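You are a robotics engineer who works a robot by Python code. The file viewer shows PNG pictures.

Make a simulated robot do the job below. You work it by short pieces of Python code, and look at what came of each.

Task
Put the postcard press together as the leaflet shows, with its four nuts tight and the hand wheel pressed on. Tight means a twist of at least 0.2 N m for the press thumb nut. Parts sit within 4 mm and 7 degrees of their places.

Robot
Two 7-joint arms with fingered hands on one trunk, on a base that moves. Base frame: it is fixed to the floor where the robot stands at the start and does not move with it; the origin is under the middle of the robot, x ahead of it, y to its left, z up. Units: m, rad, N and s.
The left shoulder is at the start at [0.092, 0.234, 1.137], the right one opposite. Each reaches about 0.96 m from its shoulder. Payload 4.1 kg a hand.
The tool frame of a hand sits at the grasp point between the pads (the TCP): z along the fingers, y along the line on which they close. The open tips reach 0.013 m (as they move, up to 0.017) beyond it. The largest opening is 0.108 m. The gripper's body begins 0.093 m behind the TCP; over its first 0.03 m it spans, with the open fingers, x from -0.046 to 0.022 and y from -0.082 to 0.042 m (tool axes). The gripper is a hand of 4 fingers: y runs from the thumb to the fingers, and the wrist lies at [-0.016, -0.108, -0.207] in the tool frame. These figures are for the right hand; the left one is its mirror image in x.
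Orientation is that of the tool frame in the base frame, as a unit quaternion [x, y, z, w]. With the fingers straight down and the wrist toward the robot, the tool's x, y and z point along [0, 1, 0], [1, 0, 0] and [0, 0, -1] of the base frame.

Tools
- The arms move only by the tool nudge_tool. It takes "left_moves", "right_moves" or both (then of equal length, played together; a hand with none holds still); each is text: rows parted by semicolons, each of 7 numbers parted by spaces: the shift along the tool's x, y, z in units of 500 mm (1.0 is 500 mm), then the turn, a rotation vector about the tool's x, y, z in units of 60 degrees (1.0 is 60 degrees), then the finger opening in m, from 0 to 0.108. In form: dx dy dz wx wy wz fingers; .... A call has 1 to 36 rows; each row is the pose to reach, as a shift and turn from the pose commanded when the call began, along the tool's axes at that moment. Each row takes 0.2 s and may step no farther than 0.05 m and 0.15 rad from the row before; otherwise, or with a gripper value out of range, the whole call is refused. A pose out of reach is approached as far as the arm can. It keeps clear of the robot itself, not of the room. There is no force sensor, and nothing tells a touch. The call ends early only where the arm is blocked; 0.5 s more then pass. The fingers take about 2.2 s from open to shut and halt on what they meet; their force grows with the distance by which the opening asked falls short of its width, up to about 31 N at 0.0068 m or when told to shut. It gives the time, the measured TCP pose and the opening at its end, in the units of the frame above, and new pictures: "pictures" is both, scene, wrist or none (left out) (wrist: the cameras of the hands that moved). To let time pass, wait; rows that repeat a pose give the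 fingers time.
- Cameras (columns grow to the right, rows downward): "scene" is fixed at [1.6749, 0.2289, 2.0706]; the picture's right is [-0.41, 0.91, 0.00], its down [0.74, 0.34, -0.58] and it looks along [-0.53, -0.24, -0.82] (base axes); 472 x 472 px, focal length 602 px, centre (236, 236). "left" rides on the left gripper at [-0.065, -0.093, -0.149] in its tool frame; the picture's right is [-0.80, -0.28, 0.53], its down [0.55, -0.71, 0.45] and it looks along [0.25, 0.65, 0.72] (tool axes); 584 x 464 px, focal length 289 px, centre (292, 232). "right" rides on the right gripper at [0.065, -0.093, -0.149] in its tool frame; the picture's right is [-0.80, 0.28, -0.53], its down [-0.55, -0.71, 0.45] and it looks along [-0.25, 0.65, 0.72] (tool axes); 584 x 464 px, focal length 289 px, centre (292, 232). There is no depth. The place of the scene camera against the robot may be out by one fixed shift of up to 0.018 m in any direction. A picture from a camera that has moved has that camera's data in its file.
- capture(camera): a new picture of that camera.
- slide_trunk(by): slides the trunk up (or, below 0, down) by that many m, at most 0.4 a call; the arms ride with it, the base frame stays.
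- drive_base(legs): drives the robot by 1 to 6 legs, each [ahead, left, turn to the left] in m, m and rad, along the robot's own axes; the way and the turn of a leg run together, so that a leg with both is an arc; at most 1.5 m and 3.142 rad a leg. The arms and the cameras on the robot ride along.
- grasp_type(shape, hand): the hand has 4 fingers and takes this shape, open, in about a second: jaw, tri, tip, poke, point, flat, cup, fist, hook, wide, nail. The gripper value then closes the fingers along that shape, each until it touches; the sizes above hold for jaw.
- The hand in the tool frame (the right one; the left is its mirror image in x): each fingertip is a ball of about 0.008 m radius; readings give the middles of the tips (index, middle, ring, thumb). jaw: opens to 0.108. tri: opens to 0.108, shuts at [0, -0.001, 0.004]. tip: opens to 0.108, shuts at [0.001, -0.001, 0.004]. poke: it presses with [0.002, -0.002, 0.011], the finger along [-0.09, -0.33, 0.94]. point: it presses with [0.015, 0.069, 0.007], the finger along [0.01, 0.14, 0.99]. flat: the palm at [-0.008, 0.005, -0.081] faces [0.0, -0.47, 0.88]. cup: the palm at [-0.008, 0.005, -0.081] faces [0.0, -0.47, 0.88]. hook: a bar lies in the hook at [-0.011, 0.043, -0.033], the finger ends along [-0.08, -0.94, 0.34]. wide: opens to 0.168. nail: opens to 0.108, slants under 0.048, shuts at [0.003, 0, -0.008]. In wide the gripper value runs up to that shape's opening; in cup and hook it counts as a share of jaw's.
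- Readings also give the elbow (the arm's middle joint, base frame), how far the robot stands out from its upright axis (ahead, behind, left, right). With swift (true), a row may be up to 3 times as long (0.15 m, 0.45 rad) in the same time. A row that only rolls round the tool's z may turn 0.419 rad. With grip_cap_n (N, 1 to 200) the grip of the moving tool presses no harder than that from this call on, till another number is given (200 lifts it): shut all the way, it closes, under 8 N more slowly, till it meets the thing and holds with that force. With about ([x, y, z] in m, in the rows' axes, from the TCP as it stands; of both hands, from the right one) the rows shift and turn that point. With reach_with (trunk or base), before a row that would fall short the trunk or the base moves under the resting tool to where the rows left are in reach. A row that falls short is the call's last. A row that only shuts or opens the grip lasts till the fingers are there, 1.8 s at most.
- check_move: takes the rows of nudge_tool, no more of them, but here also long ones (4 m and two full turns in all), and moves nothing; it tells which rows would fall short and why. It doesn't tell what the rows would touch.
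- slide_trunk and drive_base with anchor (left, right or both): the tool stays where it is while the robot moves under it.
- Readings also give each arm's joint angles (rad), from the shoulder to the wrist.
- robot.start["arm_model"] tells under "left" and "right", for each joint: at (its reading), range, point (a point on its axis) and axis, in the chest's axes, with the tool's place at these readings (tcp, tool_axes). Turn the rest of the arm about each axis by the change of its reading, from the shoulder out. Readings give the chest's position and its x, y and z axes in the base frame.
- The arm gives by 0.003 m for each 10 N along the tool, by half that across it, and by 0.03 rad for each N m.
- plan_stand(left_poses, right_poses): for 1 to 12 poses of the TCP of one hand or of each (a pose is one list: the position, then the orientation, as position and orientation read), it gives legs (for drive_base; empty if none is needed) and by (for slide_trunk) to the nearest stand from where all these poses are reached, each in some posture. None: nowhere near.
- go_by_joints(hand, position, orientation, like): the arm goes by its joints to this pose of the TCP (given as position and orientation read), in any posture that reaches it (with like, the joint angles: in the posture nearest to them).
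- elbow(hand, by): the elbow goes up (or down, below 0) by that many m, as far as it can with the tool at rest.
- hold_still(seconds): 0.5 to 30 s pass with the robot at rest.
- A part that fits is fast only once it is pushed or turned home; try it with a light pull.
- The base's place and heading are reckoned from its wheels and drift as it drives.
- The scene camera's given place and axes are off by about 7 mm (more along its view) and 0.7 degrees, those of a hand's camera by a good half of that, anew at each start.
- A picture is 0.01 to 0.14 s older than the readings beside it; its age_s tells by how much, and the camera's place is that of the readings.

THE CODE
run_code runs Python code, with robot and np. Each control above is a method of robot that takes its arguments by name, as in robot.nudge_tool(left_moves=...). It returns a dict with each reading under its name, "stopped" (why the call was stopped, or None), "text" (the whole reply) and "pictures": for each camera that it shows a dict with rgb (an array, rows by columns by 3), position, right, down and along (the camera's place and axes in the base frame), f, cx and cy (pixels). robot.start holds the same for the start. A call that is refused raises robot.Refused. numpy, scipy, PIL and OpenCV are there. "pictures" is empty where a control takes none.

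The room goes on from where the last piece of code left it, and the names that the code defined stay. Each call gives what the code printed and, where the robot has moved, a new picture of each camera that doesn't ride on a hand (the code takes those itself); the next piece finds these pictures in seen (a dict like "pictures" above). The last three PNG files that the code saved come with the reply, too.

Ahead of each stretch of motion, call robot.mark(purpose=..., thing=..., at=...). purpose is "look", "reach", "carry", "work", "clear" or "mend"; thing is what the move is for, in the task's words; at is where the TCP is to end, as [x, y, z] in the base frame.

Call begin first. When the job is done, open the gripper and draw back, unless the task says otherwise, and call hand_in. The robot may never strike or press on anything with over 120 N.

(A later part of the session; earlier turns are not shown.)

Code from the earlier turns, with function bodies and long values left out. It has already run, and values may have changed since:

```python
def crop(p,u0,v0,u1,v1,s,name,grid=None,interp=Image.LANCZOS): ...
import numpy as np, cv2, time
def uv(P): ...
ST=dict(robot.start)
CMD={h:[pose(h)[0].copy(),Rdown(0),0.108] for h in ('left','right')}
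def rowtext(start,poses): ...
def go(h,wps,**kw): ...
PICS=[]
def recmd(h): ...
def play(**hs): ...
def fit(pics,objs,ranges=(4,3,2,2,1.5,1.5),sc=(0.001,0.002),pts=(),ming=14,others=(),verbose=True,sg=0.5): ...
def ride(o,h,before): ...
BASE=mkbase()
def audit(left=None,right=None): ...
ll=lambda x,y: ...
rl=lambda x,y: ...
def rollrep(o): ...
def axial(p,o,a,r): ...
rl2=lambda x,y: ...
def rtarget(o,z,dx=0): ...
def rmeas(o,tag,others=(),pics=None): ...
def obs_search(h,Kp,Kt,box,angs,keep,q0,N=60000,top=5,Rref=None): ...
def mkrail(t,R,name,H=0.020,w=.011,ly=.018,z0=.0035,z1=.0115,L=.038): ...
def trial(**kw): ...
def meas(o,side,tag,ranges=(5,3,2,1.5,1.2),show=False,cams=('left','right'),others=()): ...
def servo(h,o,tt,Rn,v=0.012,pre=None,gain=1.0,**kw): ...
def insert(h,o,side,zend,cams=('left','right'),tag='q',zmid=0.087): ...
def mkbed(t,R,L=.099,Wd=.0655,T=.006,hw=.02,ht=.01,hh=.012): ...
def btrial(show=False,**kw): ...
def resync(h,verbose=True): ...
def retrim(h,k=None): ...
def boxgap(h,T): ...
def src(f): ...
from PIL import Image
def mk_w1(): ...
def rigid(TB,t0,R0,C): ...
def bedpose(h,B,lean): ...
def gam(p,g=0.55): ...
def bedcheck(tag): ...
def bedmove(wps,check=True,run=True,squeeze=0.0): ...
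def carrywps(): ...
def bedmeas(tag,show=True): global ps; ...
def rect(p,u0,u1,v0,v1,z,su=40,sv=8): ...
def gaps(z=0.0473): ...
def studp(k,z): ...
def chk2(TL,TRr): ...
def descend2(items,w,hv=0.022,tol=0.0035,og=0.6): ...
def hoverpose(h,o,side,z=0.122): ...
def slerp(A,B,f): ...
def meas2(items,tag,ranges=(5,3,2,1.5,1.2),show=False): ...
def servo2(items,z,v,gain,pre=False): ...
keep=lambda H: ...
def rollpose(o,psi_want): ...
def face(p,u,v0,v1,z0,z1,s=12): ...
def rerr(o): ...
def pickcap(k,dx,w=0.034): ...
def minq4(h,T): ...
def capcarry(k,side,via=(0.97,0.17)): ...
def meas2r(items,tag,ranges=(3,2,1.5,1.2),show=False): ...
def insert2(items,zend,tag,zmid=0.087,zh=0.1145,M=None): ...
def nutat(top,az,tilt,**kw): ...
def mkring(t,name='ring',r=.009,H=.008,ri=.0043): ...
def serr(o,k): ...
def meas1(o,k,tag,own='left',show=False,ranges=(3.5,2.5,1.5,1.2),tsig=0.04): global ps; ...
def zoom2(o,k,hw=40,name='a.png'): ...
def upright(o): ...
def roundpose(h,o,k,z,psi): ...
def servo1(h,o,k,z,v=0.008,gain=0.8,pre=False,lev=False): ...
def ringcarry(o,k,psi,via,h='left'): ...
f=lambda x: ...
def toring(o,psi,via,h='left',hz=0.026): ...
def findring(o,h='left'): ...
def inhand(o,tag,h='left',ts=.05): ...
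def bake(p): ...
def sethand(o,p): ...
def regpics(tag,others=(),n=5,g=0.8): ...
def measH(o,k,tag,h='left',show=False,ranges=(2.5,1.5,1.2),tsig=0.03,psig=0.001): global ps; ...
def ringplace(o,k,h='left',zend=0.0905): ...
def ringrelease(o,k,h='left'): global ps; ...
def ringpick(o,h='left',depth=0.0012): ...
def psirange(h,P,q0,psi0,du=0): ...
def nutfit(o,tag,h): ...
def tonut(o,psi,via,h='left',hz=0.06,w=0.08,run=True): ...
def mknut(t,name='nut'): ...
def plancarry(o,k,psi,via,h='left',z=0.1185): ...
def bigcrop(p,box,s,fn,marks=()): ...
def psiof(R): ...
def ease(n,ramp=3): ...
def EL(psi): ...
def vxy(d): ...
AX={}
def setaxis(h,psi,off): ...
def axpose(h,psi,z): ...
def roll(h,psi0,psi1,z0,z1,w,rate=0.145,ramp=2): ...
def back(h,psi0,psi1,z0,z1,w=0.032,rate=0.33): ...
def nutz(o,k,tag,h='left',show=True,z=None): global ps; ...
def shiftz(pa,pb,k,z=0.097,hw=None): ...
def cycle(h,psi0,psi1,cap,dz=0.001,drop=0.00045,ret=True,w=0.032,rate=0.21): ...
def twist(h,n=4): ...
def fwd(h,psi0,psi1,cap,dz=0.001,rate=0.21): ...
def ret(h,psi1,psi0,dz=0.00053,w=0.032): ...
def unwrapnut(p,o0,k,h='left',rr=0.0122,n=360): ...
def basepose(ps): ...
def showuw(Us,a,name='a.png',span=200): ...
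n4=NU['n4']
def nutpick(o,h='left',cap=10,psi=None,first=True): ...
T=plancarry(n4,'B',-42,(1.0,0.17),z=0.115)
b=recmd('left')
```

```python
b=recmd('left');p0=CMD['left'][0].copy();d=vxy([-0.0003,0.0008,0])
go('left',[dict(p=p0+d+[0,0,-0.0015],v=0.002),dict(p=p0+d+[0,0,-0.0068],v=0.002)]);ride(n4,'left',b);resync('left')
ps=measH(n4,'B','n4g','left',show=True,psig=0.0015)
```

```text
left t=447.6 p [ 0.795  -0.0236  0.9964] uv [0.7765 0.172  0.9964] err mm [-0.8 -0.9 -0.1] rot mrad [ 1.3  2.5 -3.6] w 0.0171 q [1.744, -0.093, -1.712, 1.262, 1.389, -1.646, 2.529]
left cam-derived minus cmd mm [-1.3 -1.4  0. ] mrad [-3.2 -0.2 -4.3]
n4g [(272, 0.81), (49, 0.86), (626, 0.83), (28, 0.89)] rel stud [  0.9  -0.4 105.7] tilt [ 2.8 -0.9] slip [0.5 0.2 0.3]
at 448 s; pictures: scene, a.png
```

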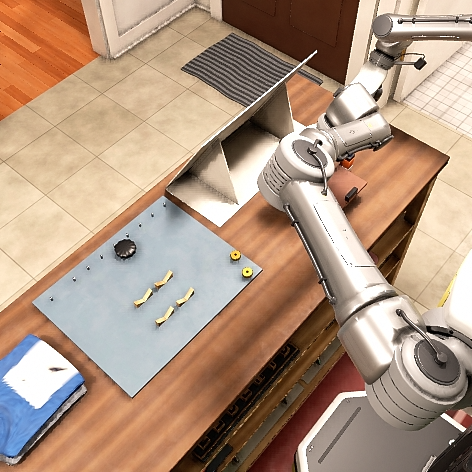

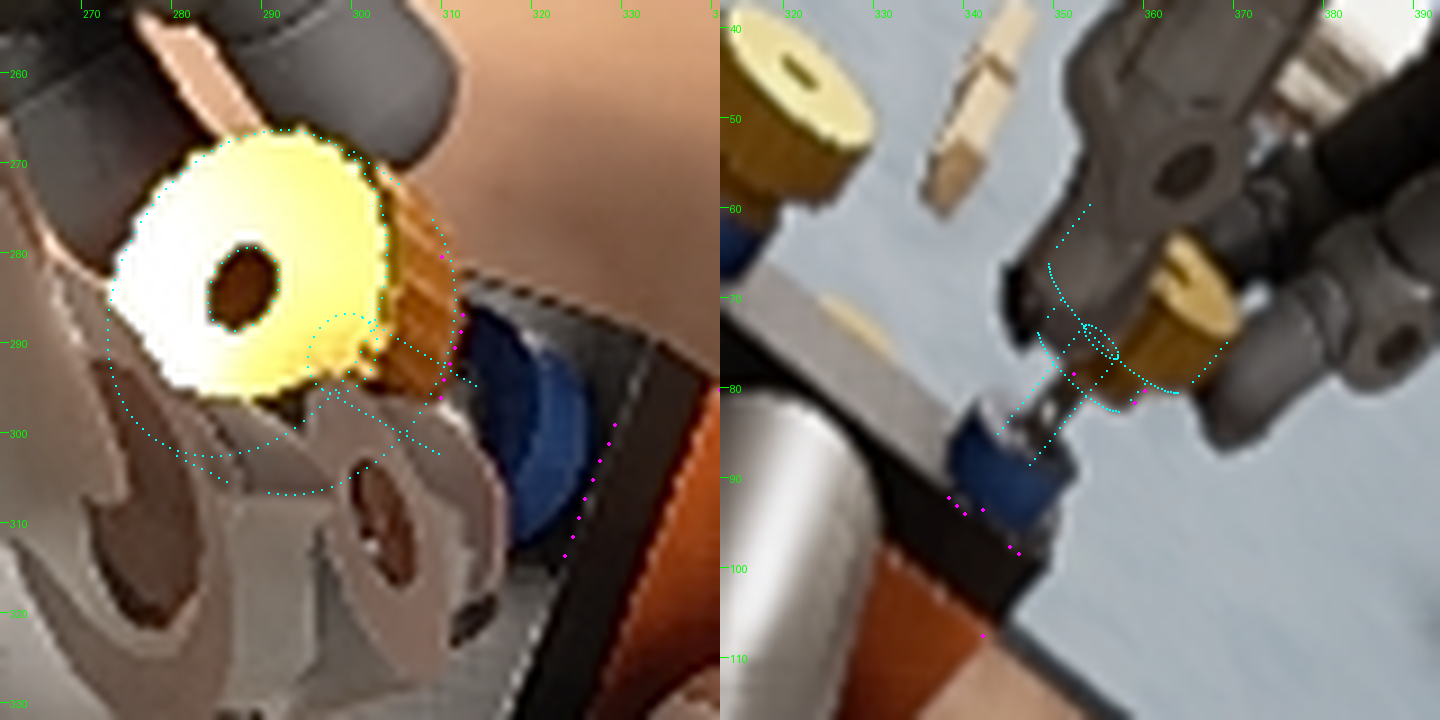

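```python
b=recmd('left');p0=CMD['left'][0].copy()
go('left',[dict(p=p0+vxy([-0.0003,0,0])+[0,0,-0.004],v=0.002)]);ride(n4,'left',b);resync('left')
ps=measH(n4,'B','n4h','left',show=True,psig=0.0015)
q=serr(n4,'B')[0]
if q[2]<0.103:
    b=recmd('left');p0=CMD['left'][0].copy()
    go('left',[dict(p=p0+[0,0,0.0986-q[2]-0.002],v=0.002)]);ride(n4,'left',b);resync('left')
    ps=measH(n4,'B','n4i','left',show=True,psig=0.0015);print(n4.tool[0]*1000)
```

```text
left t=448.4 p [ 0.7947 -0.0236  0.9935] uv [0.7762 0.1719 0.9935] err mm [-0.8 -1.   1. ] rot mrad [ 1.3  2.5 -3.6] w 0.017 q [1.738, -0.094, -1.716, 1.262, 1.386, -1.642, 2.532]
left cam-derived minus cmd mm [-0.2 -0.4  1. ] mrad [-2.  -1.6 -2.9]
n4h [(265, 0.86), (50, 0.84), (629, 0.85), (29, 0.86)] rel stud [  0.8   0.  102.2] tilt [ 3.2 -0.6] slip [-0.1 -0.   0.1]
left t=449.5 p [ 0.7931 -0.0232  0.9878] uv [0.7746 0.1719 0.9878] err mm [-2.4 -0.6  0.9] rot mrad [ 1.3  2.5 -3.6] w 0.0177 q [1.719, -0.096, -1.696, 1.255, 1.36, -1.662, 2.527]
left cam-derived minus cmd mm [-1.9  0.6  3.1] mrad [-1.5 -0.2 -2.1]
n4i [(260, 0.85), (44, 0.89), (629, 0.84), (49, 0.84)] rel stud [ 0.3 -0.4 98. ] tilt [2.2 0.8] slip [-0.   0.6 -0.2]
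[ 3.6349  1.4358 17.3753]
at 449 s; pictures: scene, a.png
```

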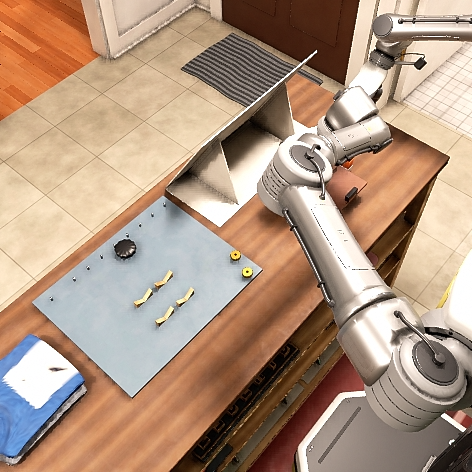

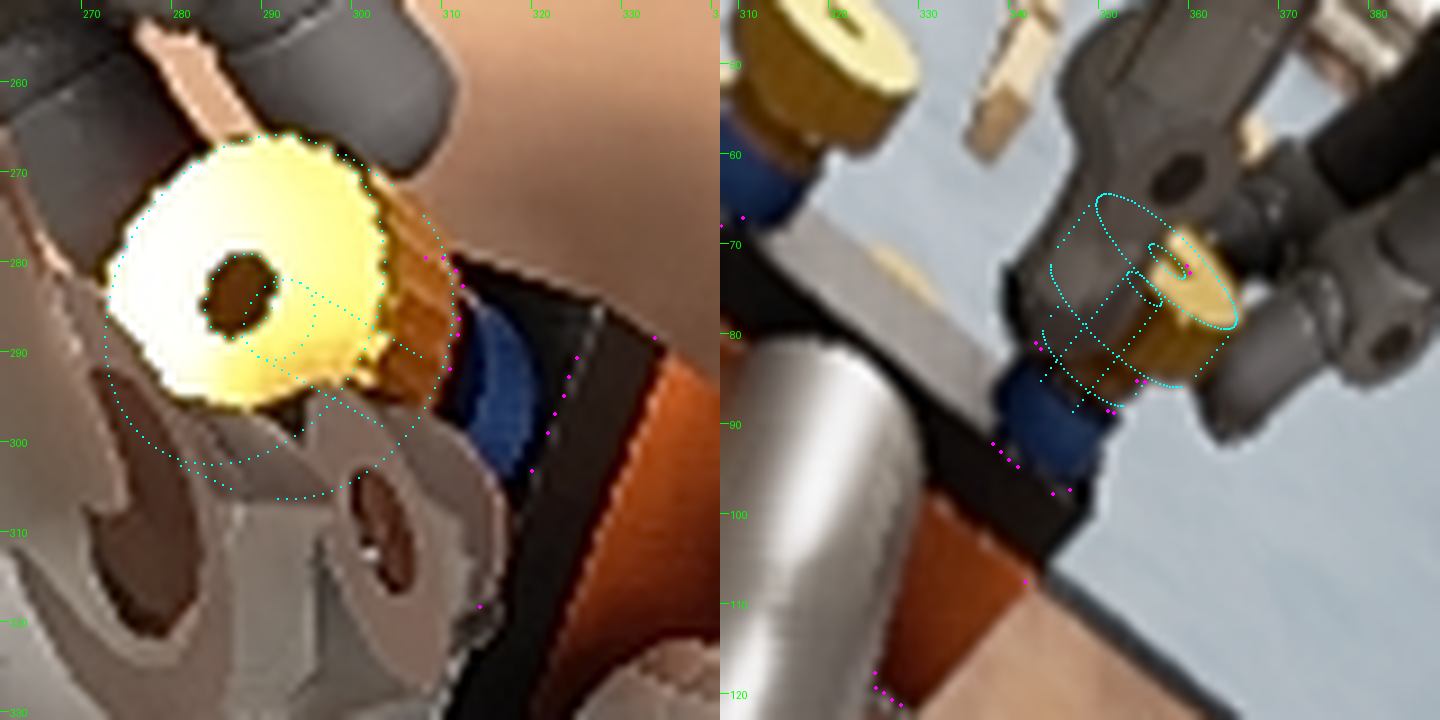

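```python
h='left';setaxis(h,-42,(0.0031,0.0009));z0=CMD[h][0][2]
T=roll(h,-42,-212,z0,z0,0.0)
print(len(T),minq4(h,T),boxgap(h,T));audit(left=T)
r=robot.check_move(left_moves=rowtext(CMD[h],T));assert 'short' not in r['text'] and minq4(h,T)>0.85
robot.mark(purpose='work',thing='thumb nut',at=T[-1][0].tolist())
T=T+[(T[-1][0],T[-1][1],0.030)];AX[h]['off']=np.array([0.0002,0.0002,0])
T=T+roll(h,-212,-42,z0,z0,0.030,rate=0.33)
try: play(left=T,grip_cap_n=10)
except robot.Refused as e: print(e)
print(twist(h))
nutz(n4,'B','n4j',z=0.098)
```

```text
22 1.107736114946492 0.05793251155793735
left ik err 0.0003 margin 0.32 end q [ 1.42  0.15 -1.24  1.11  1.94 -1.18 -1.05] leaflet gap 0.042
right ik err 0.0000 margin 0.53 end q [ 0.69  1.25 -0.7   1.38  2.03 -1.35 -1.36] leaflet gap 0.099
arm gap 0.115
row 24 steps farther than a row can; nothing moved
(array([-1.457 ,  0.171 , -2.1225]), array([-1.7213,  1.0927,  3.1109]))
n4j [(256, 0.85), (46, 0.8), (629, 0.83), (48, 0.9)] rel stud [ 0.57 -0.13 98.45] in tool [ 4.   1.4 17. ] own [[-1.3, -1.3, -0.6, -6.4, 0.8, 0.6], [-0.5, -0.5, -1.5, -2.5, -3.1, -3.4]]
at 449 s; pictures: scene, a.png
```

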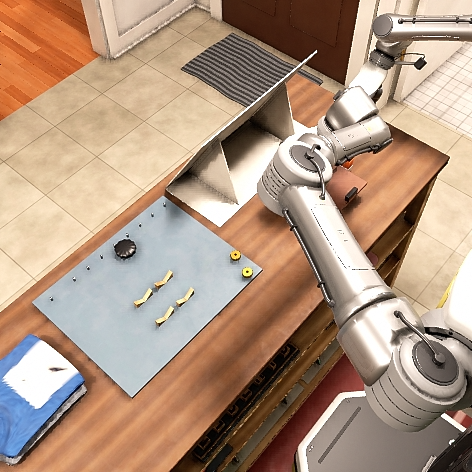

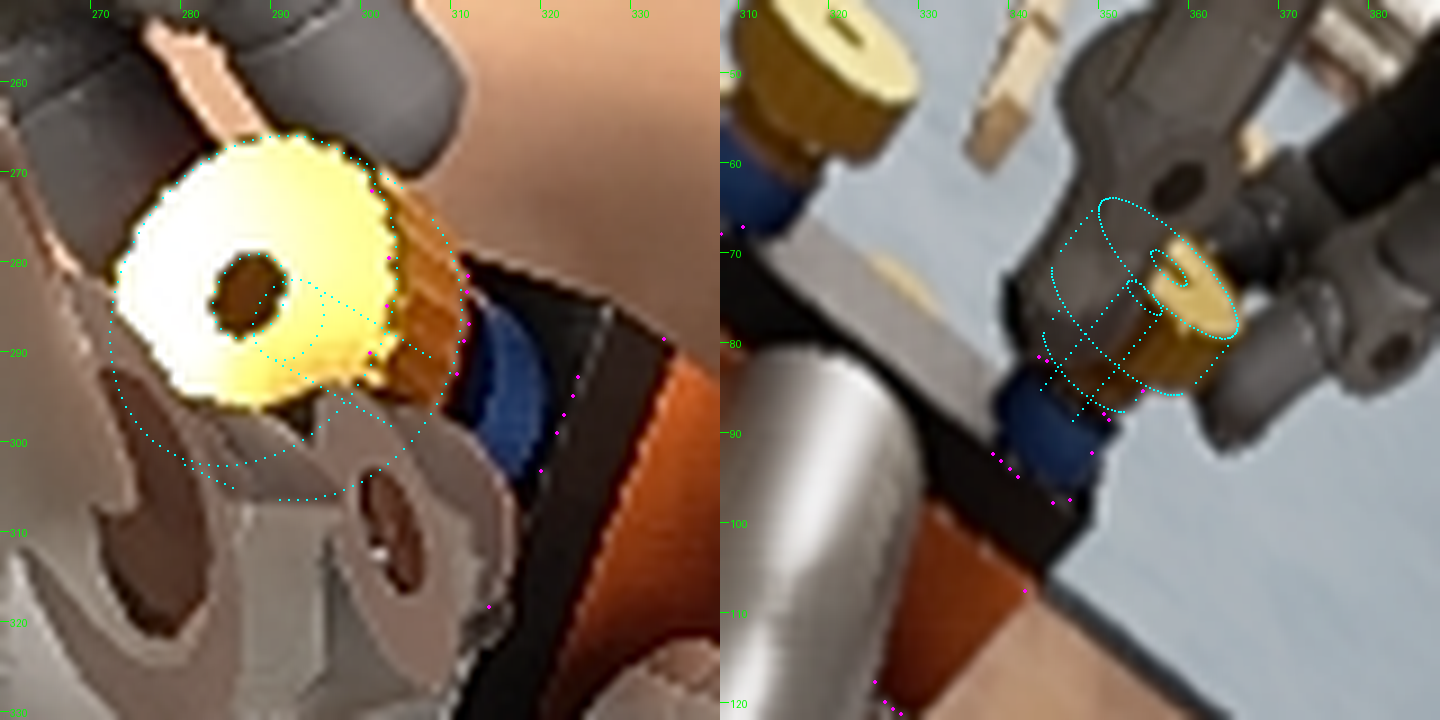

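```python
setaxis(h,-42,(0.0034,0.001));z0=CMD[h][0][2]
T=roll(h,-42,-212,z0,z0,0.0)
T=T+[(T[-1][0],T[-1][1],0.030)];AX[h]['off']=np.array([0.0002,0.0002,0])
T=T+[axpose(h,-204,z0+0.0005)+(0.030,)]+roll(h,-204,-42,z0+0.0005,z0+0.0005,0.030,rate=0.33)
play(left=T,grip_cap_n=10)
print(twist(h))
nutz(n4,'B','n4j',z=0.098)
```

```text
left t=458.2 p [ 0.798  -0.023   0.9864] uv [0.7793 0.1733 0.9864] err mm [-0.6 -1.5 -1. ] rot mrad [ 0.6 -1.9 -1.7] w 0.0309 q [1.81, -0.091, -1.784, 1.285, 1.478, -1.573, 2.553]
(array([-0.7404, -1.7373, -2.6024]), array([ 0.6392, -0.6677, -0.7168]))
n4j [(241, 0.87), (92, 0.67), (630, 0.83), (95, 0.8)] rel stud [ 0.18  0.03 98.25] in tool [ 0.3 -0.6 15. ] own [[-2.4, -0.5, 0.9, -5.5, 4.2, 2.7], [-0.5, -0.8, -1.6, -2.1, -3.6, -3.0]]
at 458 s; pictures: scene, a.png
```

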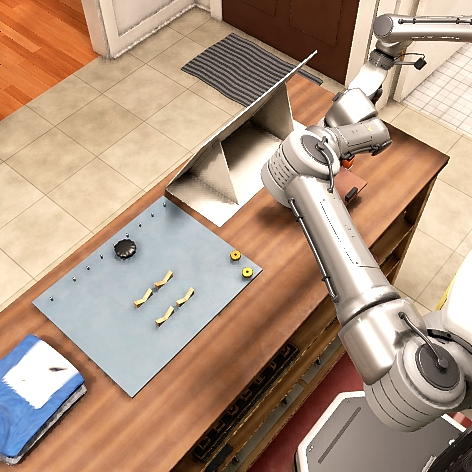

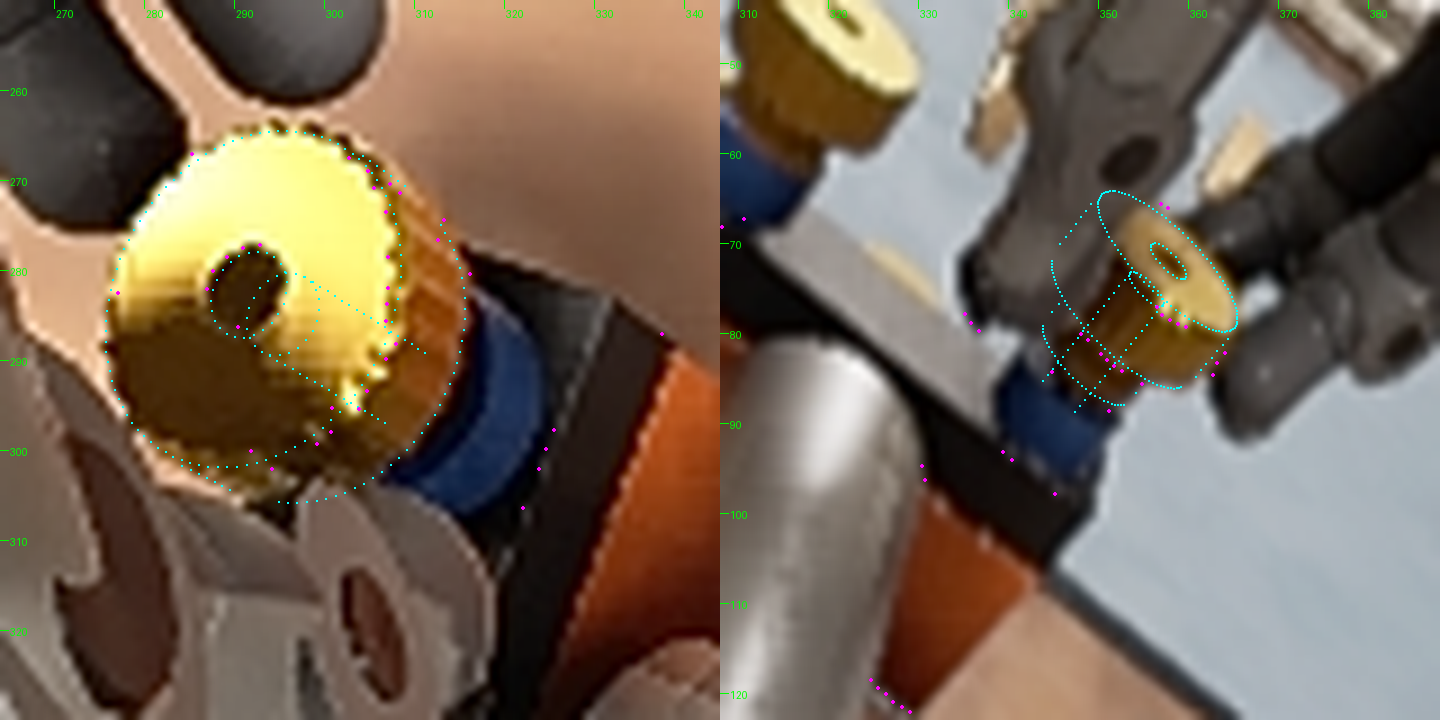

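```python
def rundown(h,o,k,psi0,psi1,n,cap=10,w=0.030,zstop=0.0954):
    zs=[serr(o,k)[0][2]]
    for i in range(n):
        cycle(h,psi0,psi1,cap,w=w);nutz(o,k,o.name+'r%d'%len(PICS),h,show=(i==n-1),z=zs[-1]-0.00047);zs.append(serr(o,k)[0][2])
        t,R=recmd(h);it=(o.t-t)@R
        if np.abs(it[:2]).max()>0.003 or (len(zs)>2 and zs[-3]-zs[-1]<0.0004) or zs[-1]<zstop: break
    zoom2(o,k);print((np.array(zs)*1000).round(2));return zs
zs=rundown('left',n4,'B',-42,-212,6)
```

```text
left t=465.9 p [ 0.7991 -0.0223  0.9867] uv [0.7802 0.1742 0.9867] err mm [ 0.5 -0.8 -0.3] rot mrad [ 1.2 -3.8 -3.6] w 0.0319 q [1.81, -0.091, -1.782, 1.283, 1.477, -1.574, 2.548]
n4r325 [(242, 0.8), (93, 0.59), (633, 0.82), (91, 0.85)] rel stud [-0.06 -0.06 97.98] in tool [ 0.5 -1.2 14.4] own [[-1.9, 0.5, 0.7, -4.8, 3.0, 1.6], [-0.5, -0.7, -1.9, -2.2, -3.9, -3.4]]
left t=473.6 p [ 0.7988 -0.0222  0.987 ] uv [0.7799 0.1742 0.987 ] err mm [ 0.2 -0.7  0.5] rot mrad [ 1.9  0.6 -1.7] w 0.0306 q [1.784, -0.089, -1.758, 1.281, 1.445, -1.599, 2.546]
n4r327 [(238, 0.85), (94, 0.55), (621, 0.83), (92, 0.9)] rel stud [-0.04  0.06 97.42] in tool [ 0.5 -0.9 14.9] own [[-1.7, 0.4, -0.6, -3.9, 2.2, 1.4], [-0.1, -0.5, -2.5, -0.7, -3.8, -2.9]]
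left t=481.3 p [ 0.799  -0.0215  0.9854] uv [0.7799 0.175  0.9854] err mm [ 0.4  0.  -0.7] rot mrad [-1.9 -0.6  2.7] w 0.0324 q [1.789, -0.099, -1.784, 1.274, 1.459, -1.576, 2.559]
n4r329 [(234, 0.86), (98, 0.62), (615, 0.82), (93, 0.94)] rel stud [ 0.12 -0.02 96.98] in tool [ 0.3 -0.1 14.9] own [[-1.9, 0.2, 1.3, -4.7, 3.3, 1.8], [0.2, -0.3, -2.4, -1.7, -3.0, -3.0]]
left t=489.5 p [ 0.7993 -0.0224  0.9857] uv [0.7804 0.1742 0.9857] err mm [ 0.7 -0.9  0.1] rot mrad [-5.7 -1.7 -6.1] w 0.0315 q [1.789, -0.096, -1.778, 1.279, 1.452, -1.58, 2.552]
n4r331 [(243, 0.83), (89, 0.62), (632, 0.82), (79, 0.94)] rel stud [ 0.21 -0.18 96.51] in tool [ 0.9 -0.5 15.5] own [[-1.2, 0.6, 1.0, -5.3, 1.3, 1.4], [0.7, -1.8, -1.7, -1.8, -2.2, -2.7]]
left t=497.2 p [ 0.7992 -0.0228  0.9838] uv [0.7804 0.1738 0.9838] err mm [ 0.6 -1.3 -1.4] rot mrad [ 1.9  0.6 -1.7] w 0.0325 q [1.785, -0.093, -1.765, 1.279, 1.447, -1.595, 2.552]
n4r333 [(245, 0.85), (94, 0.64), (622, 0.81), (81, 0.86)] rel stud [ 0.11 -0.02 96.09] in tool [ 0.3 -0.4 15.2] own [[-1.5, 0.2, 1.1, -4.5, 2.5, -2.3], [1.0, -1.5, -1.9, -2.8, -2.6, -2.2]]
left t=505.3 p [ 0.7968 -0.0214  0.9823] uv [0.7777 0.1745 0.9823] err mm [-1.8  0.1 -2.4] rot mrad [ 3.8  1.2 -1.7] w 0.0298 q [1.775, -0.099, -1.77, 1.267, 1.443, -1.587, 2.55]
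n4r335 [(223, 0.84), (93, 0.63), (613, 0.82), (79, 0.82)] rel stud [ 0.32 -0.08 95.37] in tool [ 1.6  0.1 13.6] own [[-1.2, -1.0, 1.2, -3.9, 1.9, 1.4], [1.0, -1.1, -2.0, -1.2, -4.3, -3.1]]
[98.25 97.98 97.42 96.98 96.51 96.09 95.37]
at 505 s; pictures: scene, a.png
```

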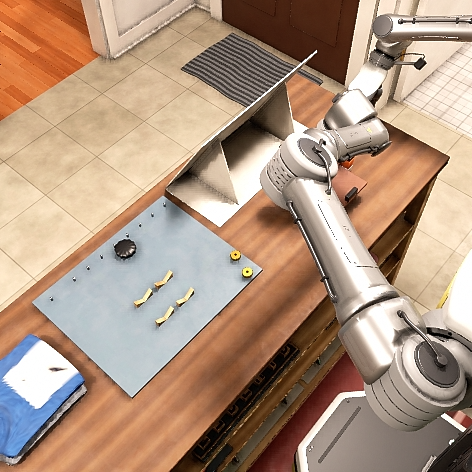

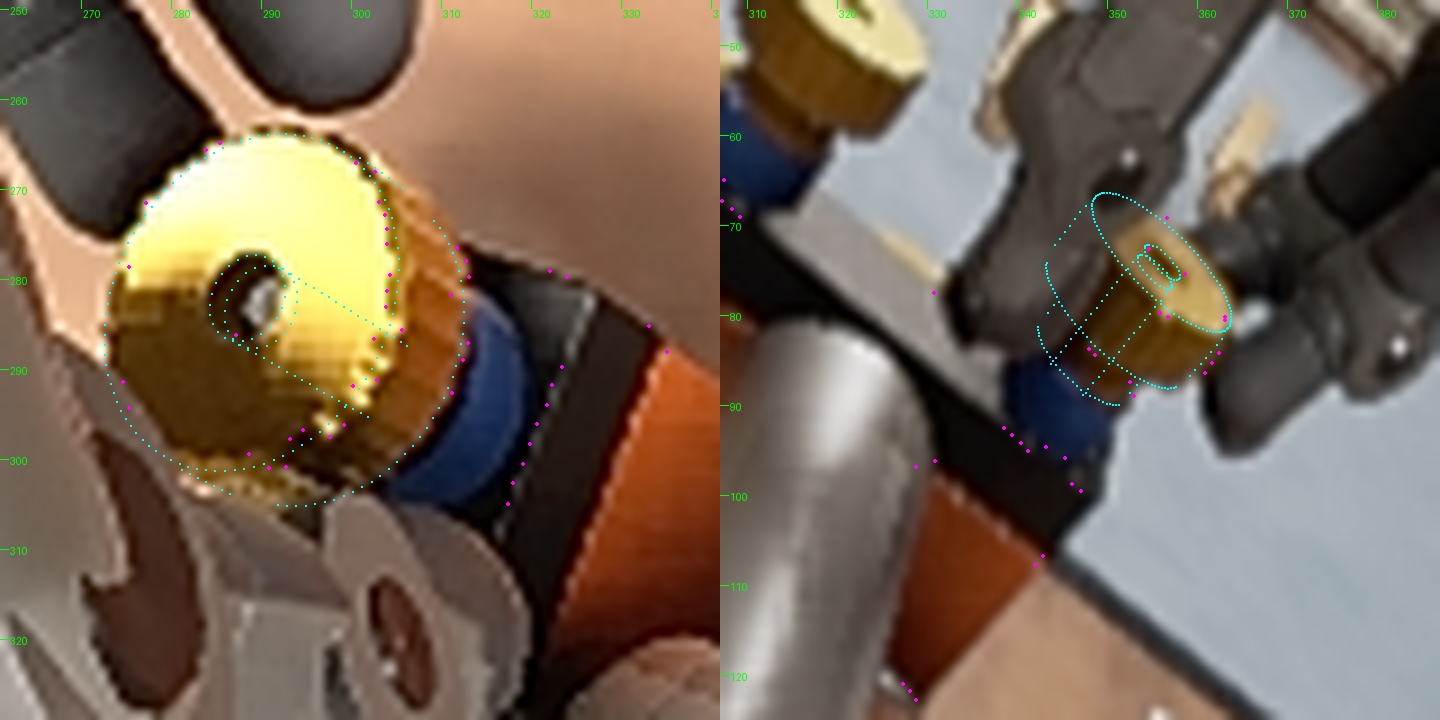

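```python
def tighten(h,o,k,psi0,psi1,cap=28,dzup=0.0,close=True):
    global ps
    z=CMD[h][0][2]+dzup
    T=([axpose(h,psi0,z)+(CMD[h][2],)] if abs(dzup)>0.0005 else [])+([axpose(h,psi0,z)+(0.0,)]*2 if close else [])+roll(h,psi0,psi1,z,z,0.0,rate=0.14)
    play(**{h:T},grip_cap_n=cap);e,p_=twist(h);print('   twist mrad',e.round(1),'pos',uv(p_).round(1),'tips',(np.array(ST[h+'_fingertips'])[[0,1,3]]*1000).round(1).tolist())
    ps,own=regpics(o.name+'t%d'%len(PICS),others=[o]);print(own)
    return unwrapnut(ps[h=='right'],o,k)
U0,a0=unwrapnut(ps[0],n4,'B')
U1,a1=tighten('left',n4,'B',-42,-122,28,dzup=0.001);p1=ps[0]
showuw([U0,U1],(a0+a1)/2);crop(p1,255,240,335,320,9,'c.png',grid=10,interp=Image.BICUBIC)
```

```text
left t=510.1 p [ 0.7978 -0.0241  0.985 ] uv [0.7794 0.1722 0.985 ] err mm [-0.3 -1.1 -0.7] rot mrad [-3.4 -2.9  2.4] w 0.0141 q [1.724, 0.279, -1.868, 1.719, 0.827, -0.846, 1.676]
   twist mrad [-4.  -0.2 -1.4] pos [-1.  -0.  -0.6] tips [[-9.2, 13.9, 4.5], [10.6, 11.9, 3.8], [-0.6, -18.0, 4.0]]
[[-0.0, 0.1, -2.1, -5.5, 5.2, -1.5], [0.6, -0.2, -1.1, -2.9, -3.8, -3.1]]
at 510 s; pictures: scene, a.png, c.png
```

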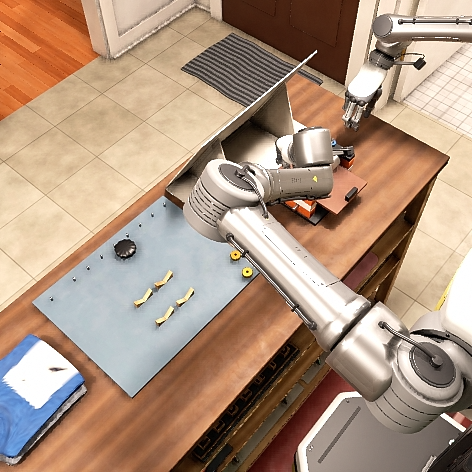

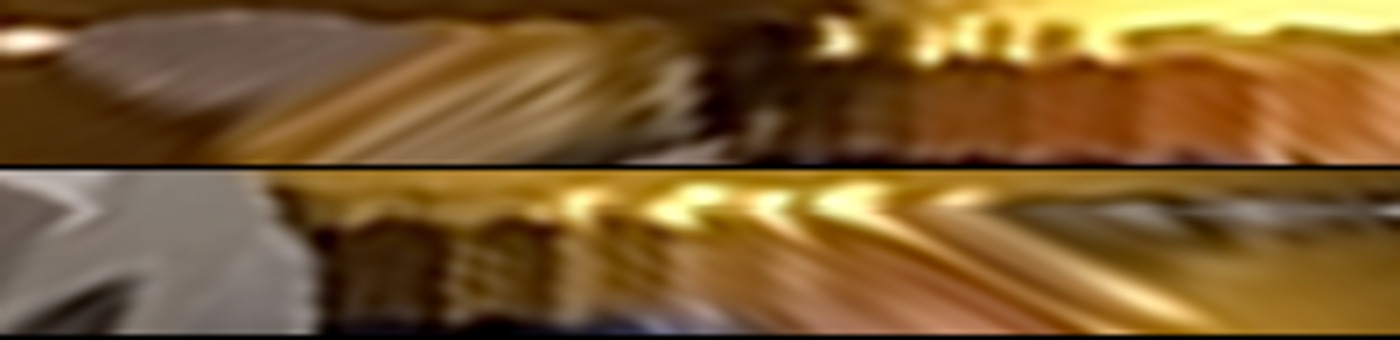

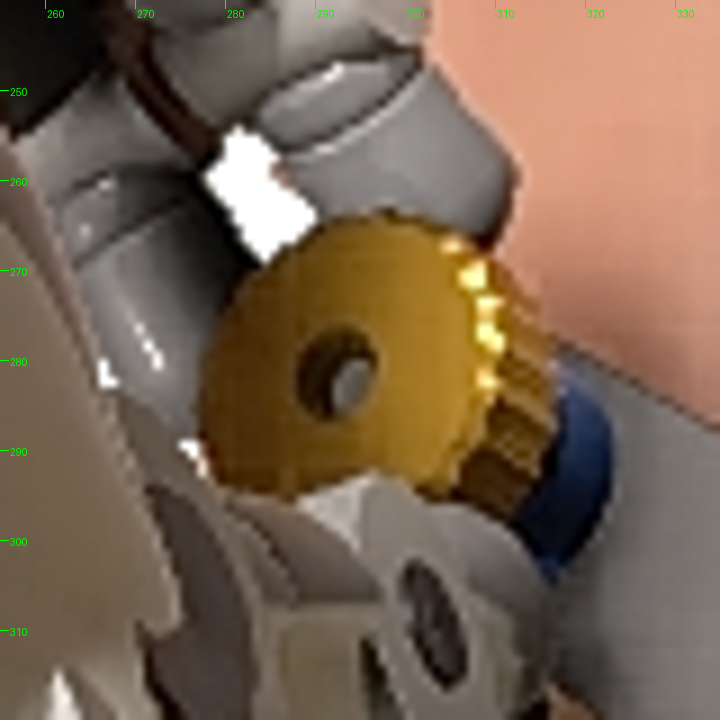

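```python
U2,a2=tighten('left',n4,'B',-122,-163,28,close=False);p2=ps[0]
showuw([U1,U2],(a1+a2)/2);crop(p2,255,240,335,320,9,'c.png',grid=10,interp=Image.BICUBIC)
```

```text
left t=512.2 p [ 0.7966 -0.0236  0.9853] uv [0.7781 0.1723 0.9853] err mm [-1.3  0.1 -0.4] rot mrad [-5.7  2.7  0.4] w 0.0123 q [1.908, 0.255, -2.15, 1.611, 1.145, -0.089, 0.962]
   twist mrad [-4.2  3.8 -0.7] pos [-1.5 -0.1 -1.2] tips [[-13.9, 12.1, 3.6], [9.1, 11.2, 3.3], [0.2, -17.1, 2.7]]
[[-0.1, 0.1, -1.5, -3.2, 4.7, -0.9], [0.8, -0.1, -1.0, -3.5, -3.7, -3.2]]
at 512 s; pictures: scene, a.png, c.png
```

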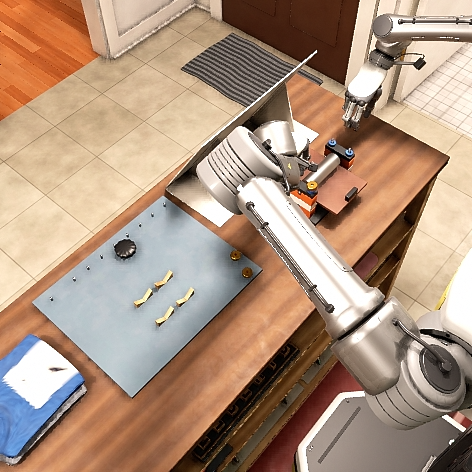

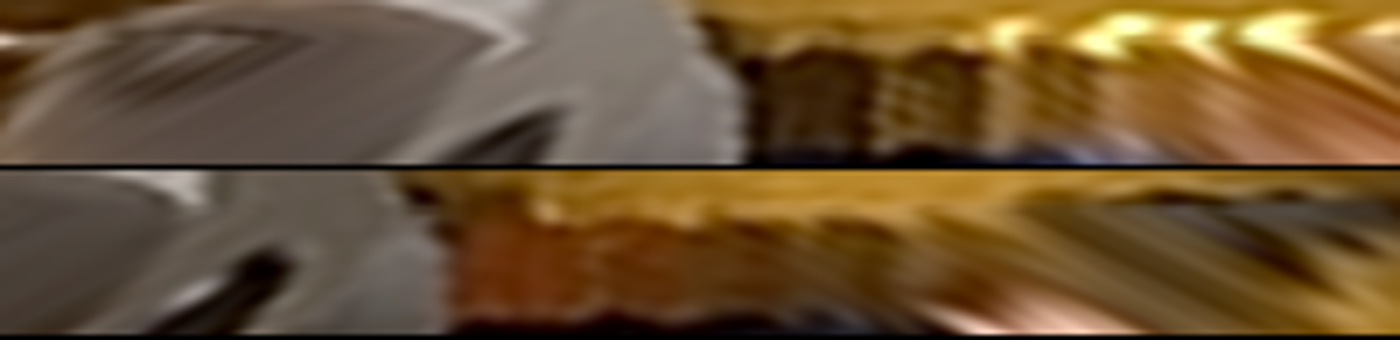

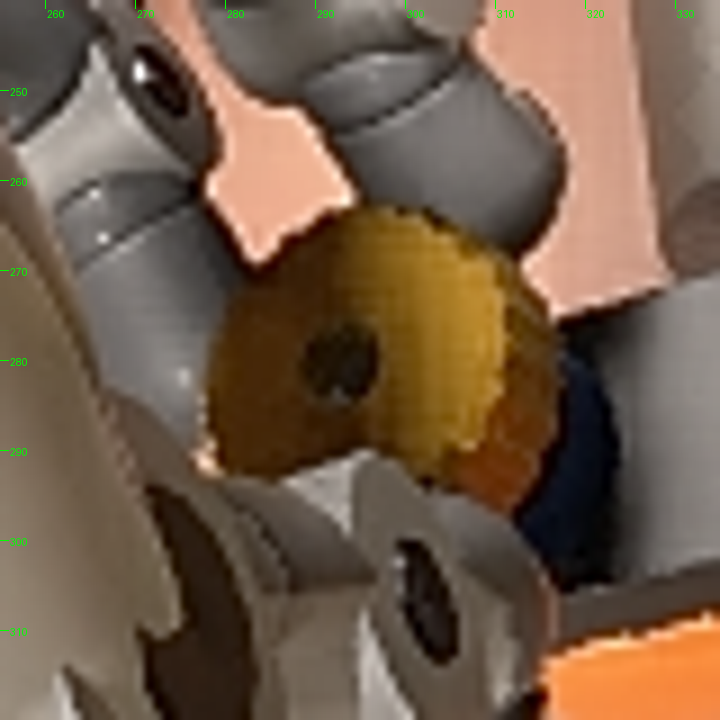

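```python
U3,a3=tighten('left',n4,'B',-163,-204,24,close=False);p3=ps[0]
showuw([U2,U3],(a3+a2)/2);crop(p3,255,240,335,320,9,'c.png',grid=10,interp=Image.BICUBIC)
```

```text
left t=514.2 p [ 0.7956 -0.0238  0.9838] uv [0.7772 0.1719 0.9838] err mm [-2.3  0.3 -1.9] rot mrad [-0.9  1.8 -2.1] w 0.0131 q [1.939, 0.058, -2.506, 1.141, 0.592, 0.812, 1.127]
   twist mrad [ 0.4  0.1 -0.8] pos [-1.8  1.5 -0.9] tips [[-11.0, 13.2, 4.1], [9.9, 11.3, 3.7], [0.2, -17.1, 2.7]]
[[-0.4, -1.1, -1.9, 3.0, 5.8, -1.3], [0.8, -0.6, -2.0, -3.0, -2.6, -2.5]]
at 514 s; pictures: scene, a.png, c.png
```

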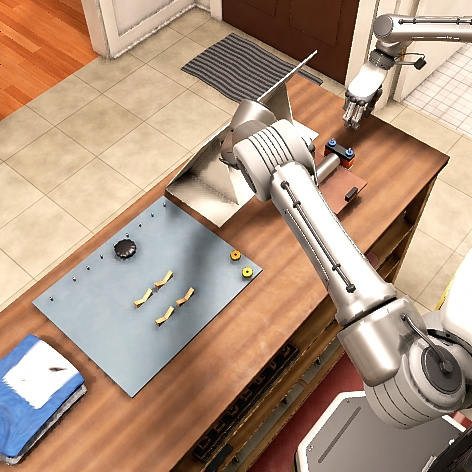

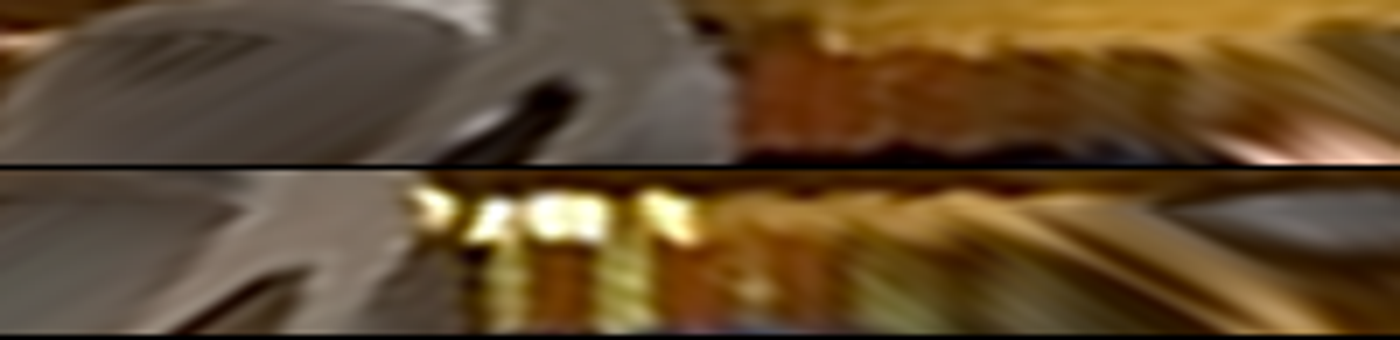

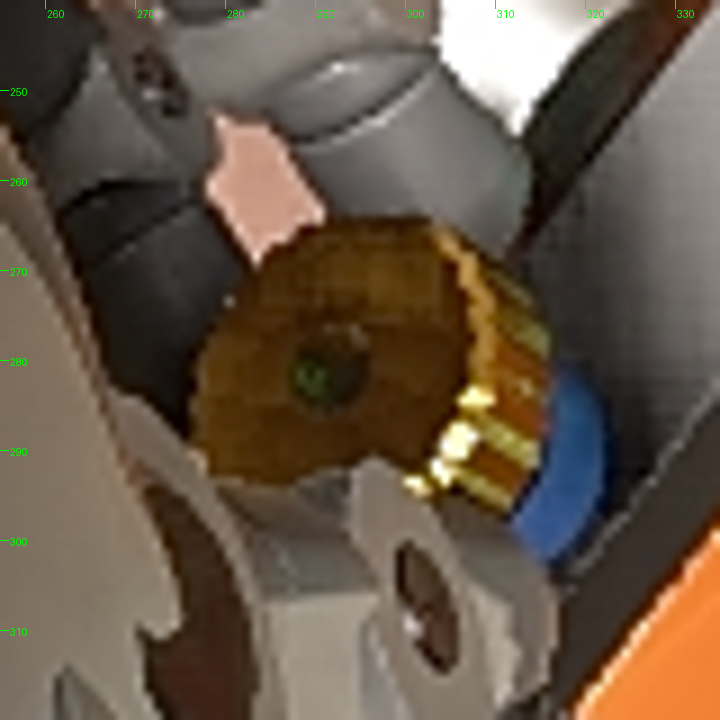

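```python
ret('left',-204,-42,dz=0.0003,w=0.030)
nutz(n4,'B','n4u',z=0.095);U0,a0=unwrapnut(ps[0],n4,'B')
oA=mknut(studp('A',0.095),'a');oA.R=BASE.R.copy();oA.sig=np.array([.0002,.0002,.002,1e-4,1e-4,1e-4]);fit([ps[1]],[oA],ranges=(2.5,1.5,1.2),verbose=False,sc=(1e-5,1e-5));print('A',serr(oA,'A')[0]*1000)
```

```text
left t=517.7 p [ 0.7989 -0.0222  0.9857] uv [0.78   0.1743 0.9857] err mm [ 0.3 -0.7 -0.3] rot mrad [-2.5  1.3  0.2] w 0.0304 q [1.766, -0.086, -1.737, 1.285, 1.419, -1.623, 2.55]
n4u [(243, 0.87), (86, 0.7), (629, 0.82), (77, 0.97)] rel stud [ 0.17 -0.07 95.18] in tool [ 0.4 -0.4 17.5] own [[-3.3, -0.1, 1.0, -4.0, 3.6, 2.3], [1.3, -0.9, -1.6, -3.0, -2.8, -1.5]]
A [-0.0257 -0.6262 94.7469]
at 518 s; pictures: scene, a.png
```

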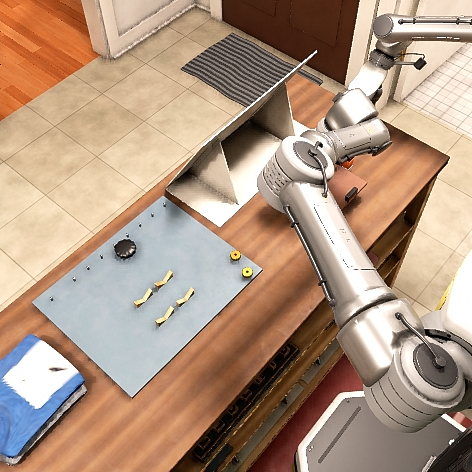

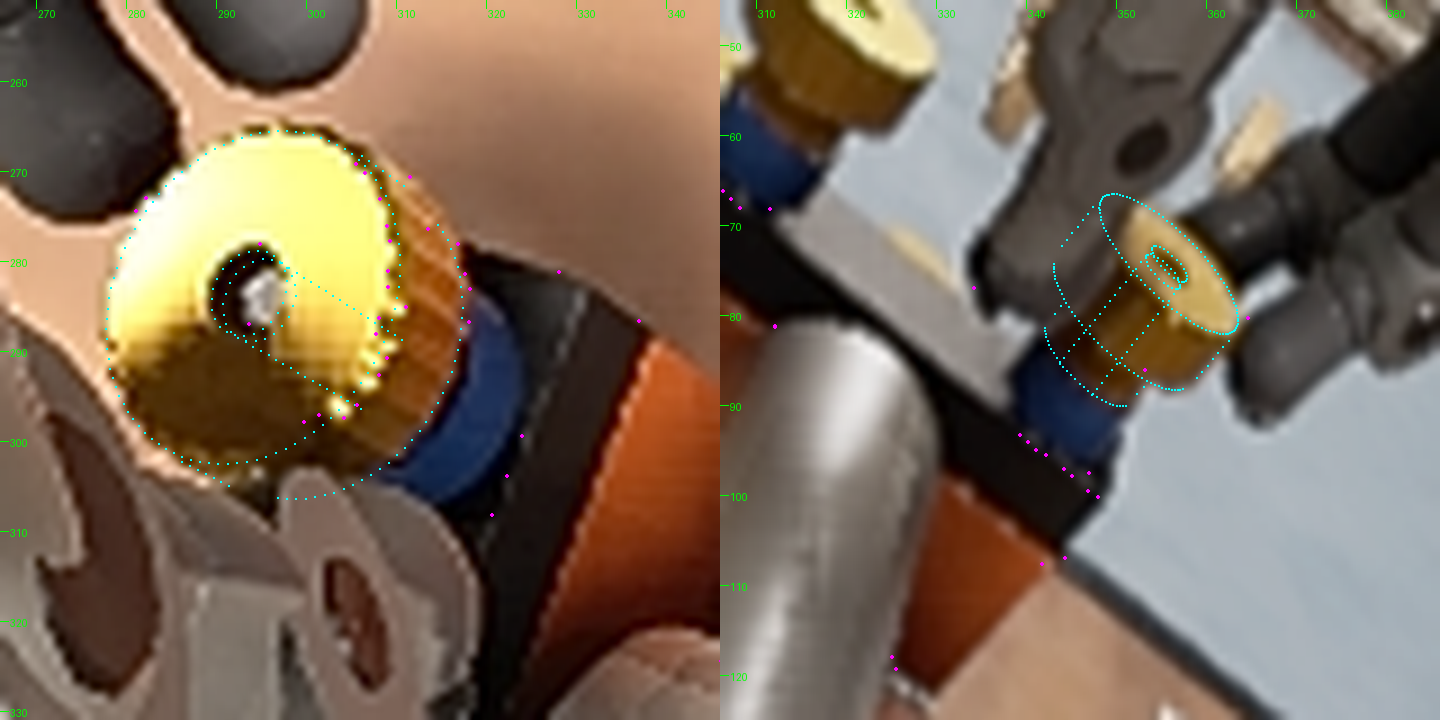

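```python
U1,a1=tighten('left',n4,'B',-42,-135,24,dzup=-0.0015);p1=ps[0]
showuw([U0,U1],(a0+a1)/2);crop(p1,255,240,335,320,9,'c.png',grid=10,interp=Image.BICUBIC)
```

```text
left t=522.2 p [ 0.7991 -0.0245  0.9837] uv [0.7807 0.1721 0.9837] err mm [ 1.  -1.3 -0.8] rot mrad [1.2 6.2 3.6] w 0.0148 q [1.693, 0.318, -1.862, 1.705, 0.831, -0.689, 1.442]
   twist mrad [1.  2.1 3.5] pos [ 1.3  0.5 -0.3] tips [[-10.0, 17.3, 3.4], [9.7, 11.5, 2.7], [0.2, -15.4, 3.2]]
[[-1.6, 0.9, -1.7, -8.0, 2.3, -1.5], [0.3, 0.2, -1.6, -5.4, -2.1, -3.2]]
at 522 s; pictures: scene, a.png, c.png
```

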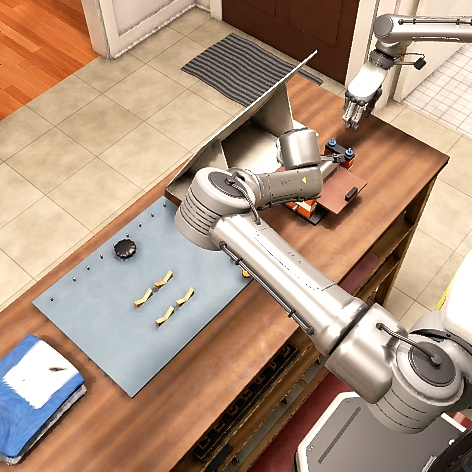

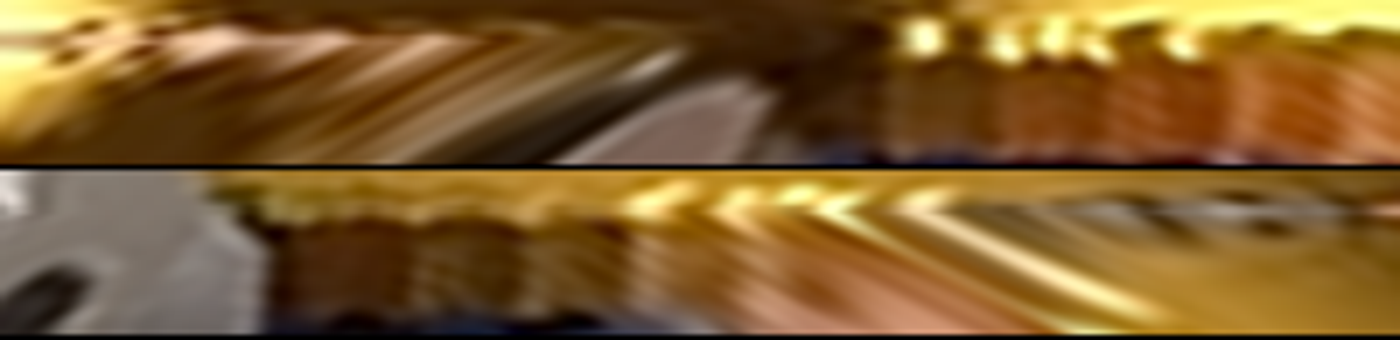

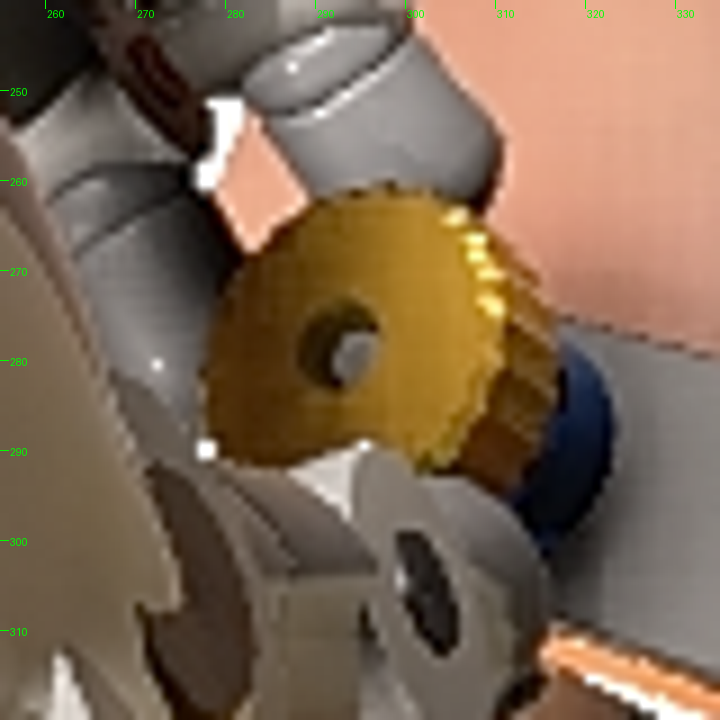

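```python
U2,a2=tighten('left',n4,'B',-135,-176,28,close=False);p2=ps[0]
showuw([U1,U2],(a1+a2)/2);crop(p2,255,240,335,320,9,'c.png',grid=10,interp=Image.BICUBIC)
```

```text
left t=524.1 p [ 0.797  -0.0251  0.9845] uv [0.7788 0.171  0.9845] err mm [-0.9 -1.2 -0. ] rot mrad [-1.3  1.5  3.6] w 0.0145 q [2.061, 0.096, -2.459, 1.51, 1.171, 0.354, 0.972]
   twist mrad [-0.   5.3  2.8] pos [ 0.1 -0.7  0.3] tips [[-10.5, 16.1, 3.9], [9.7, 11.5, 2.7], [0.0, -15.4, 1.7]]
[[-1.0, -1.2, -1.9, 1.7, 1.4, -0.8], [0.9, -1.1, -0.7, -3.4, -2.0, -1.7]]
at 524 s; pictures: scene, a.png, c.png
```

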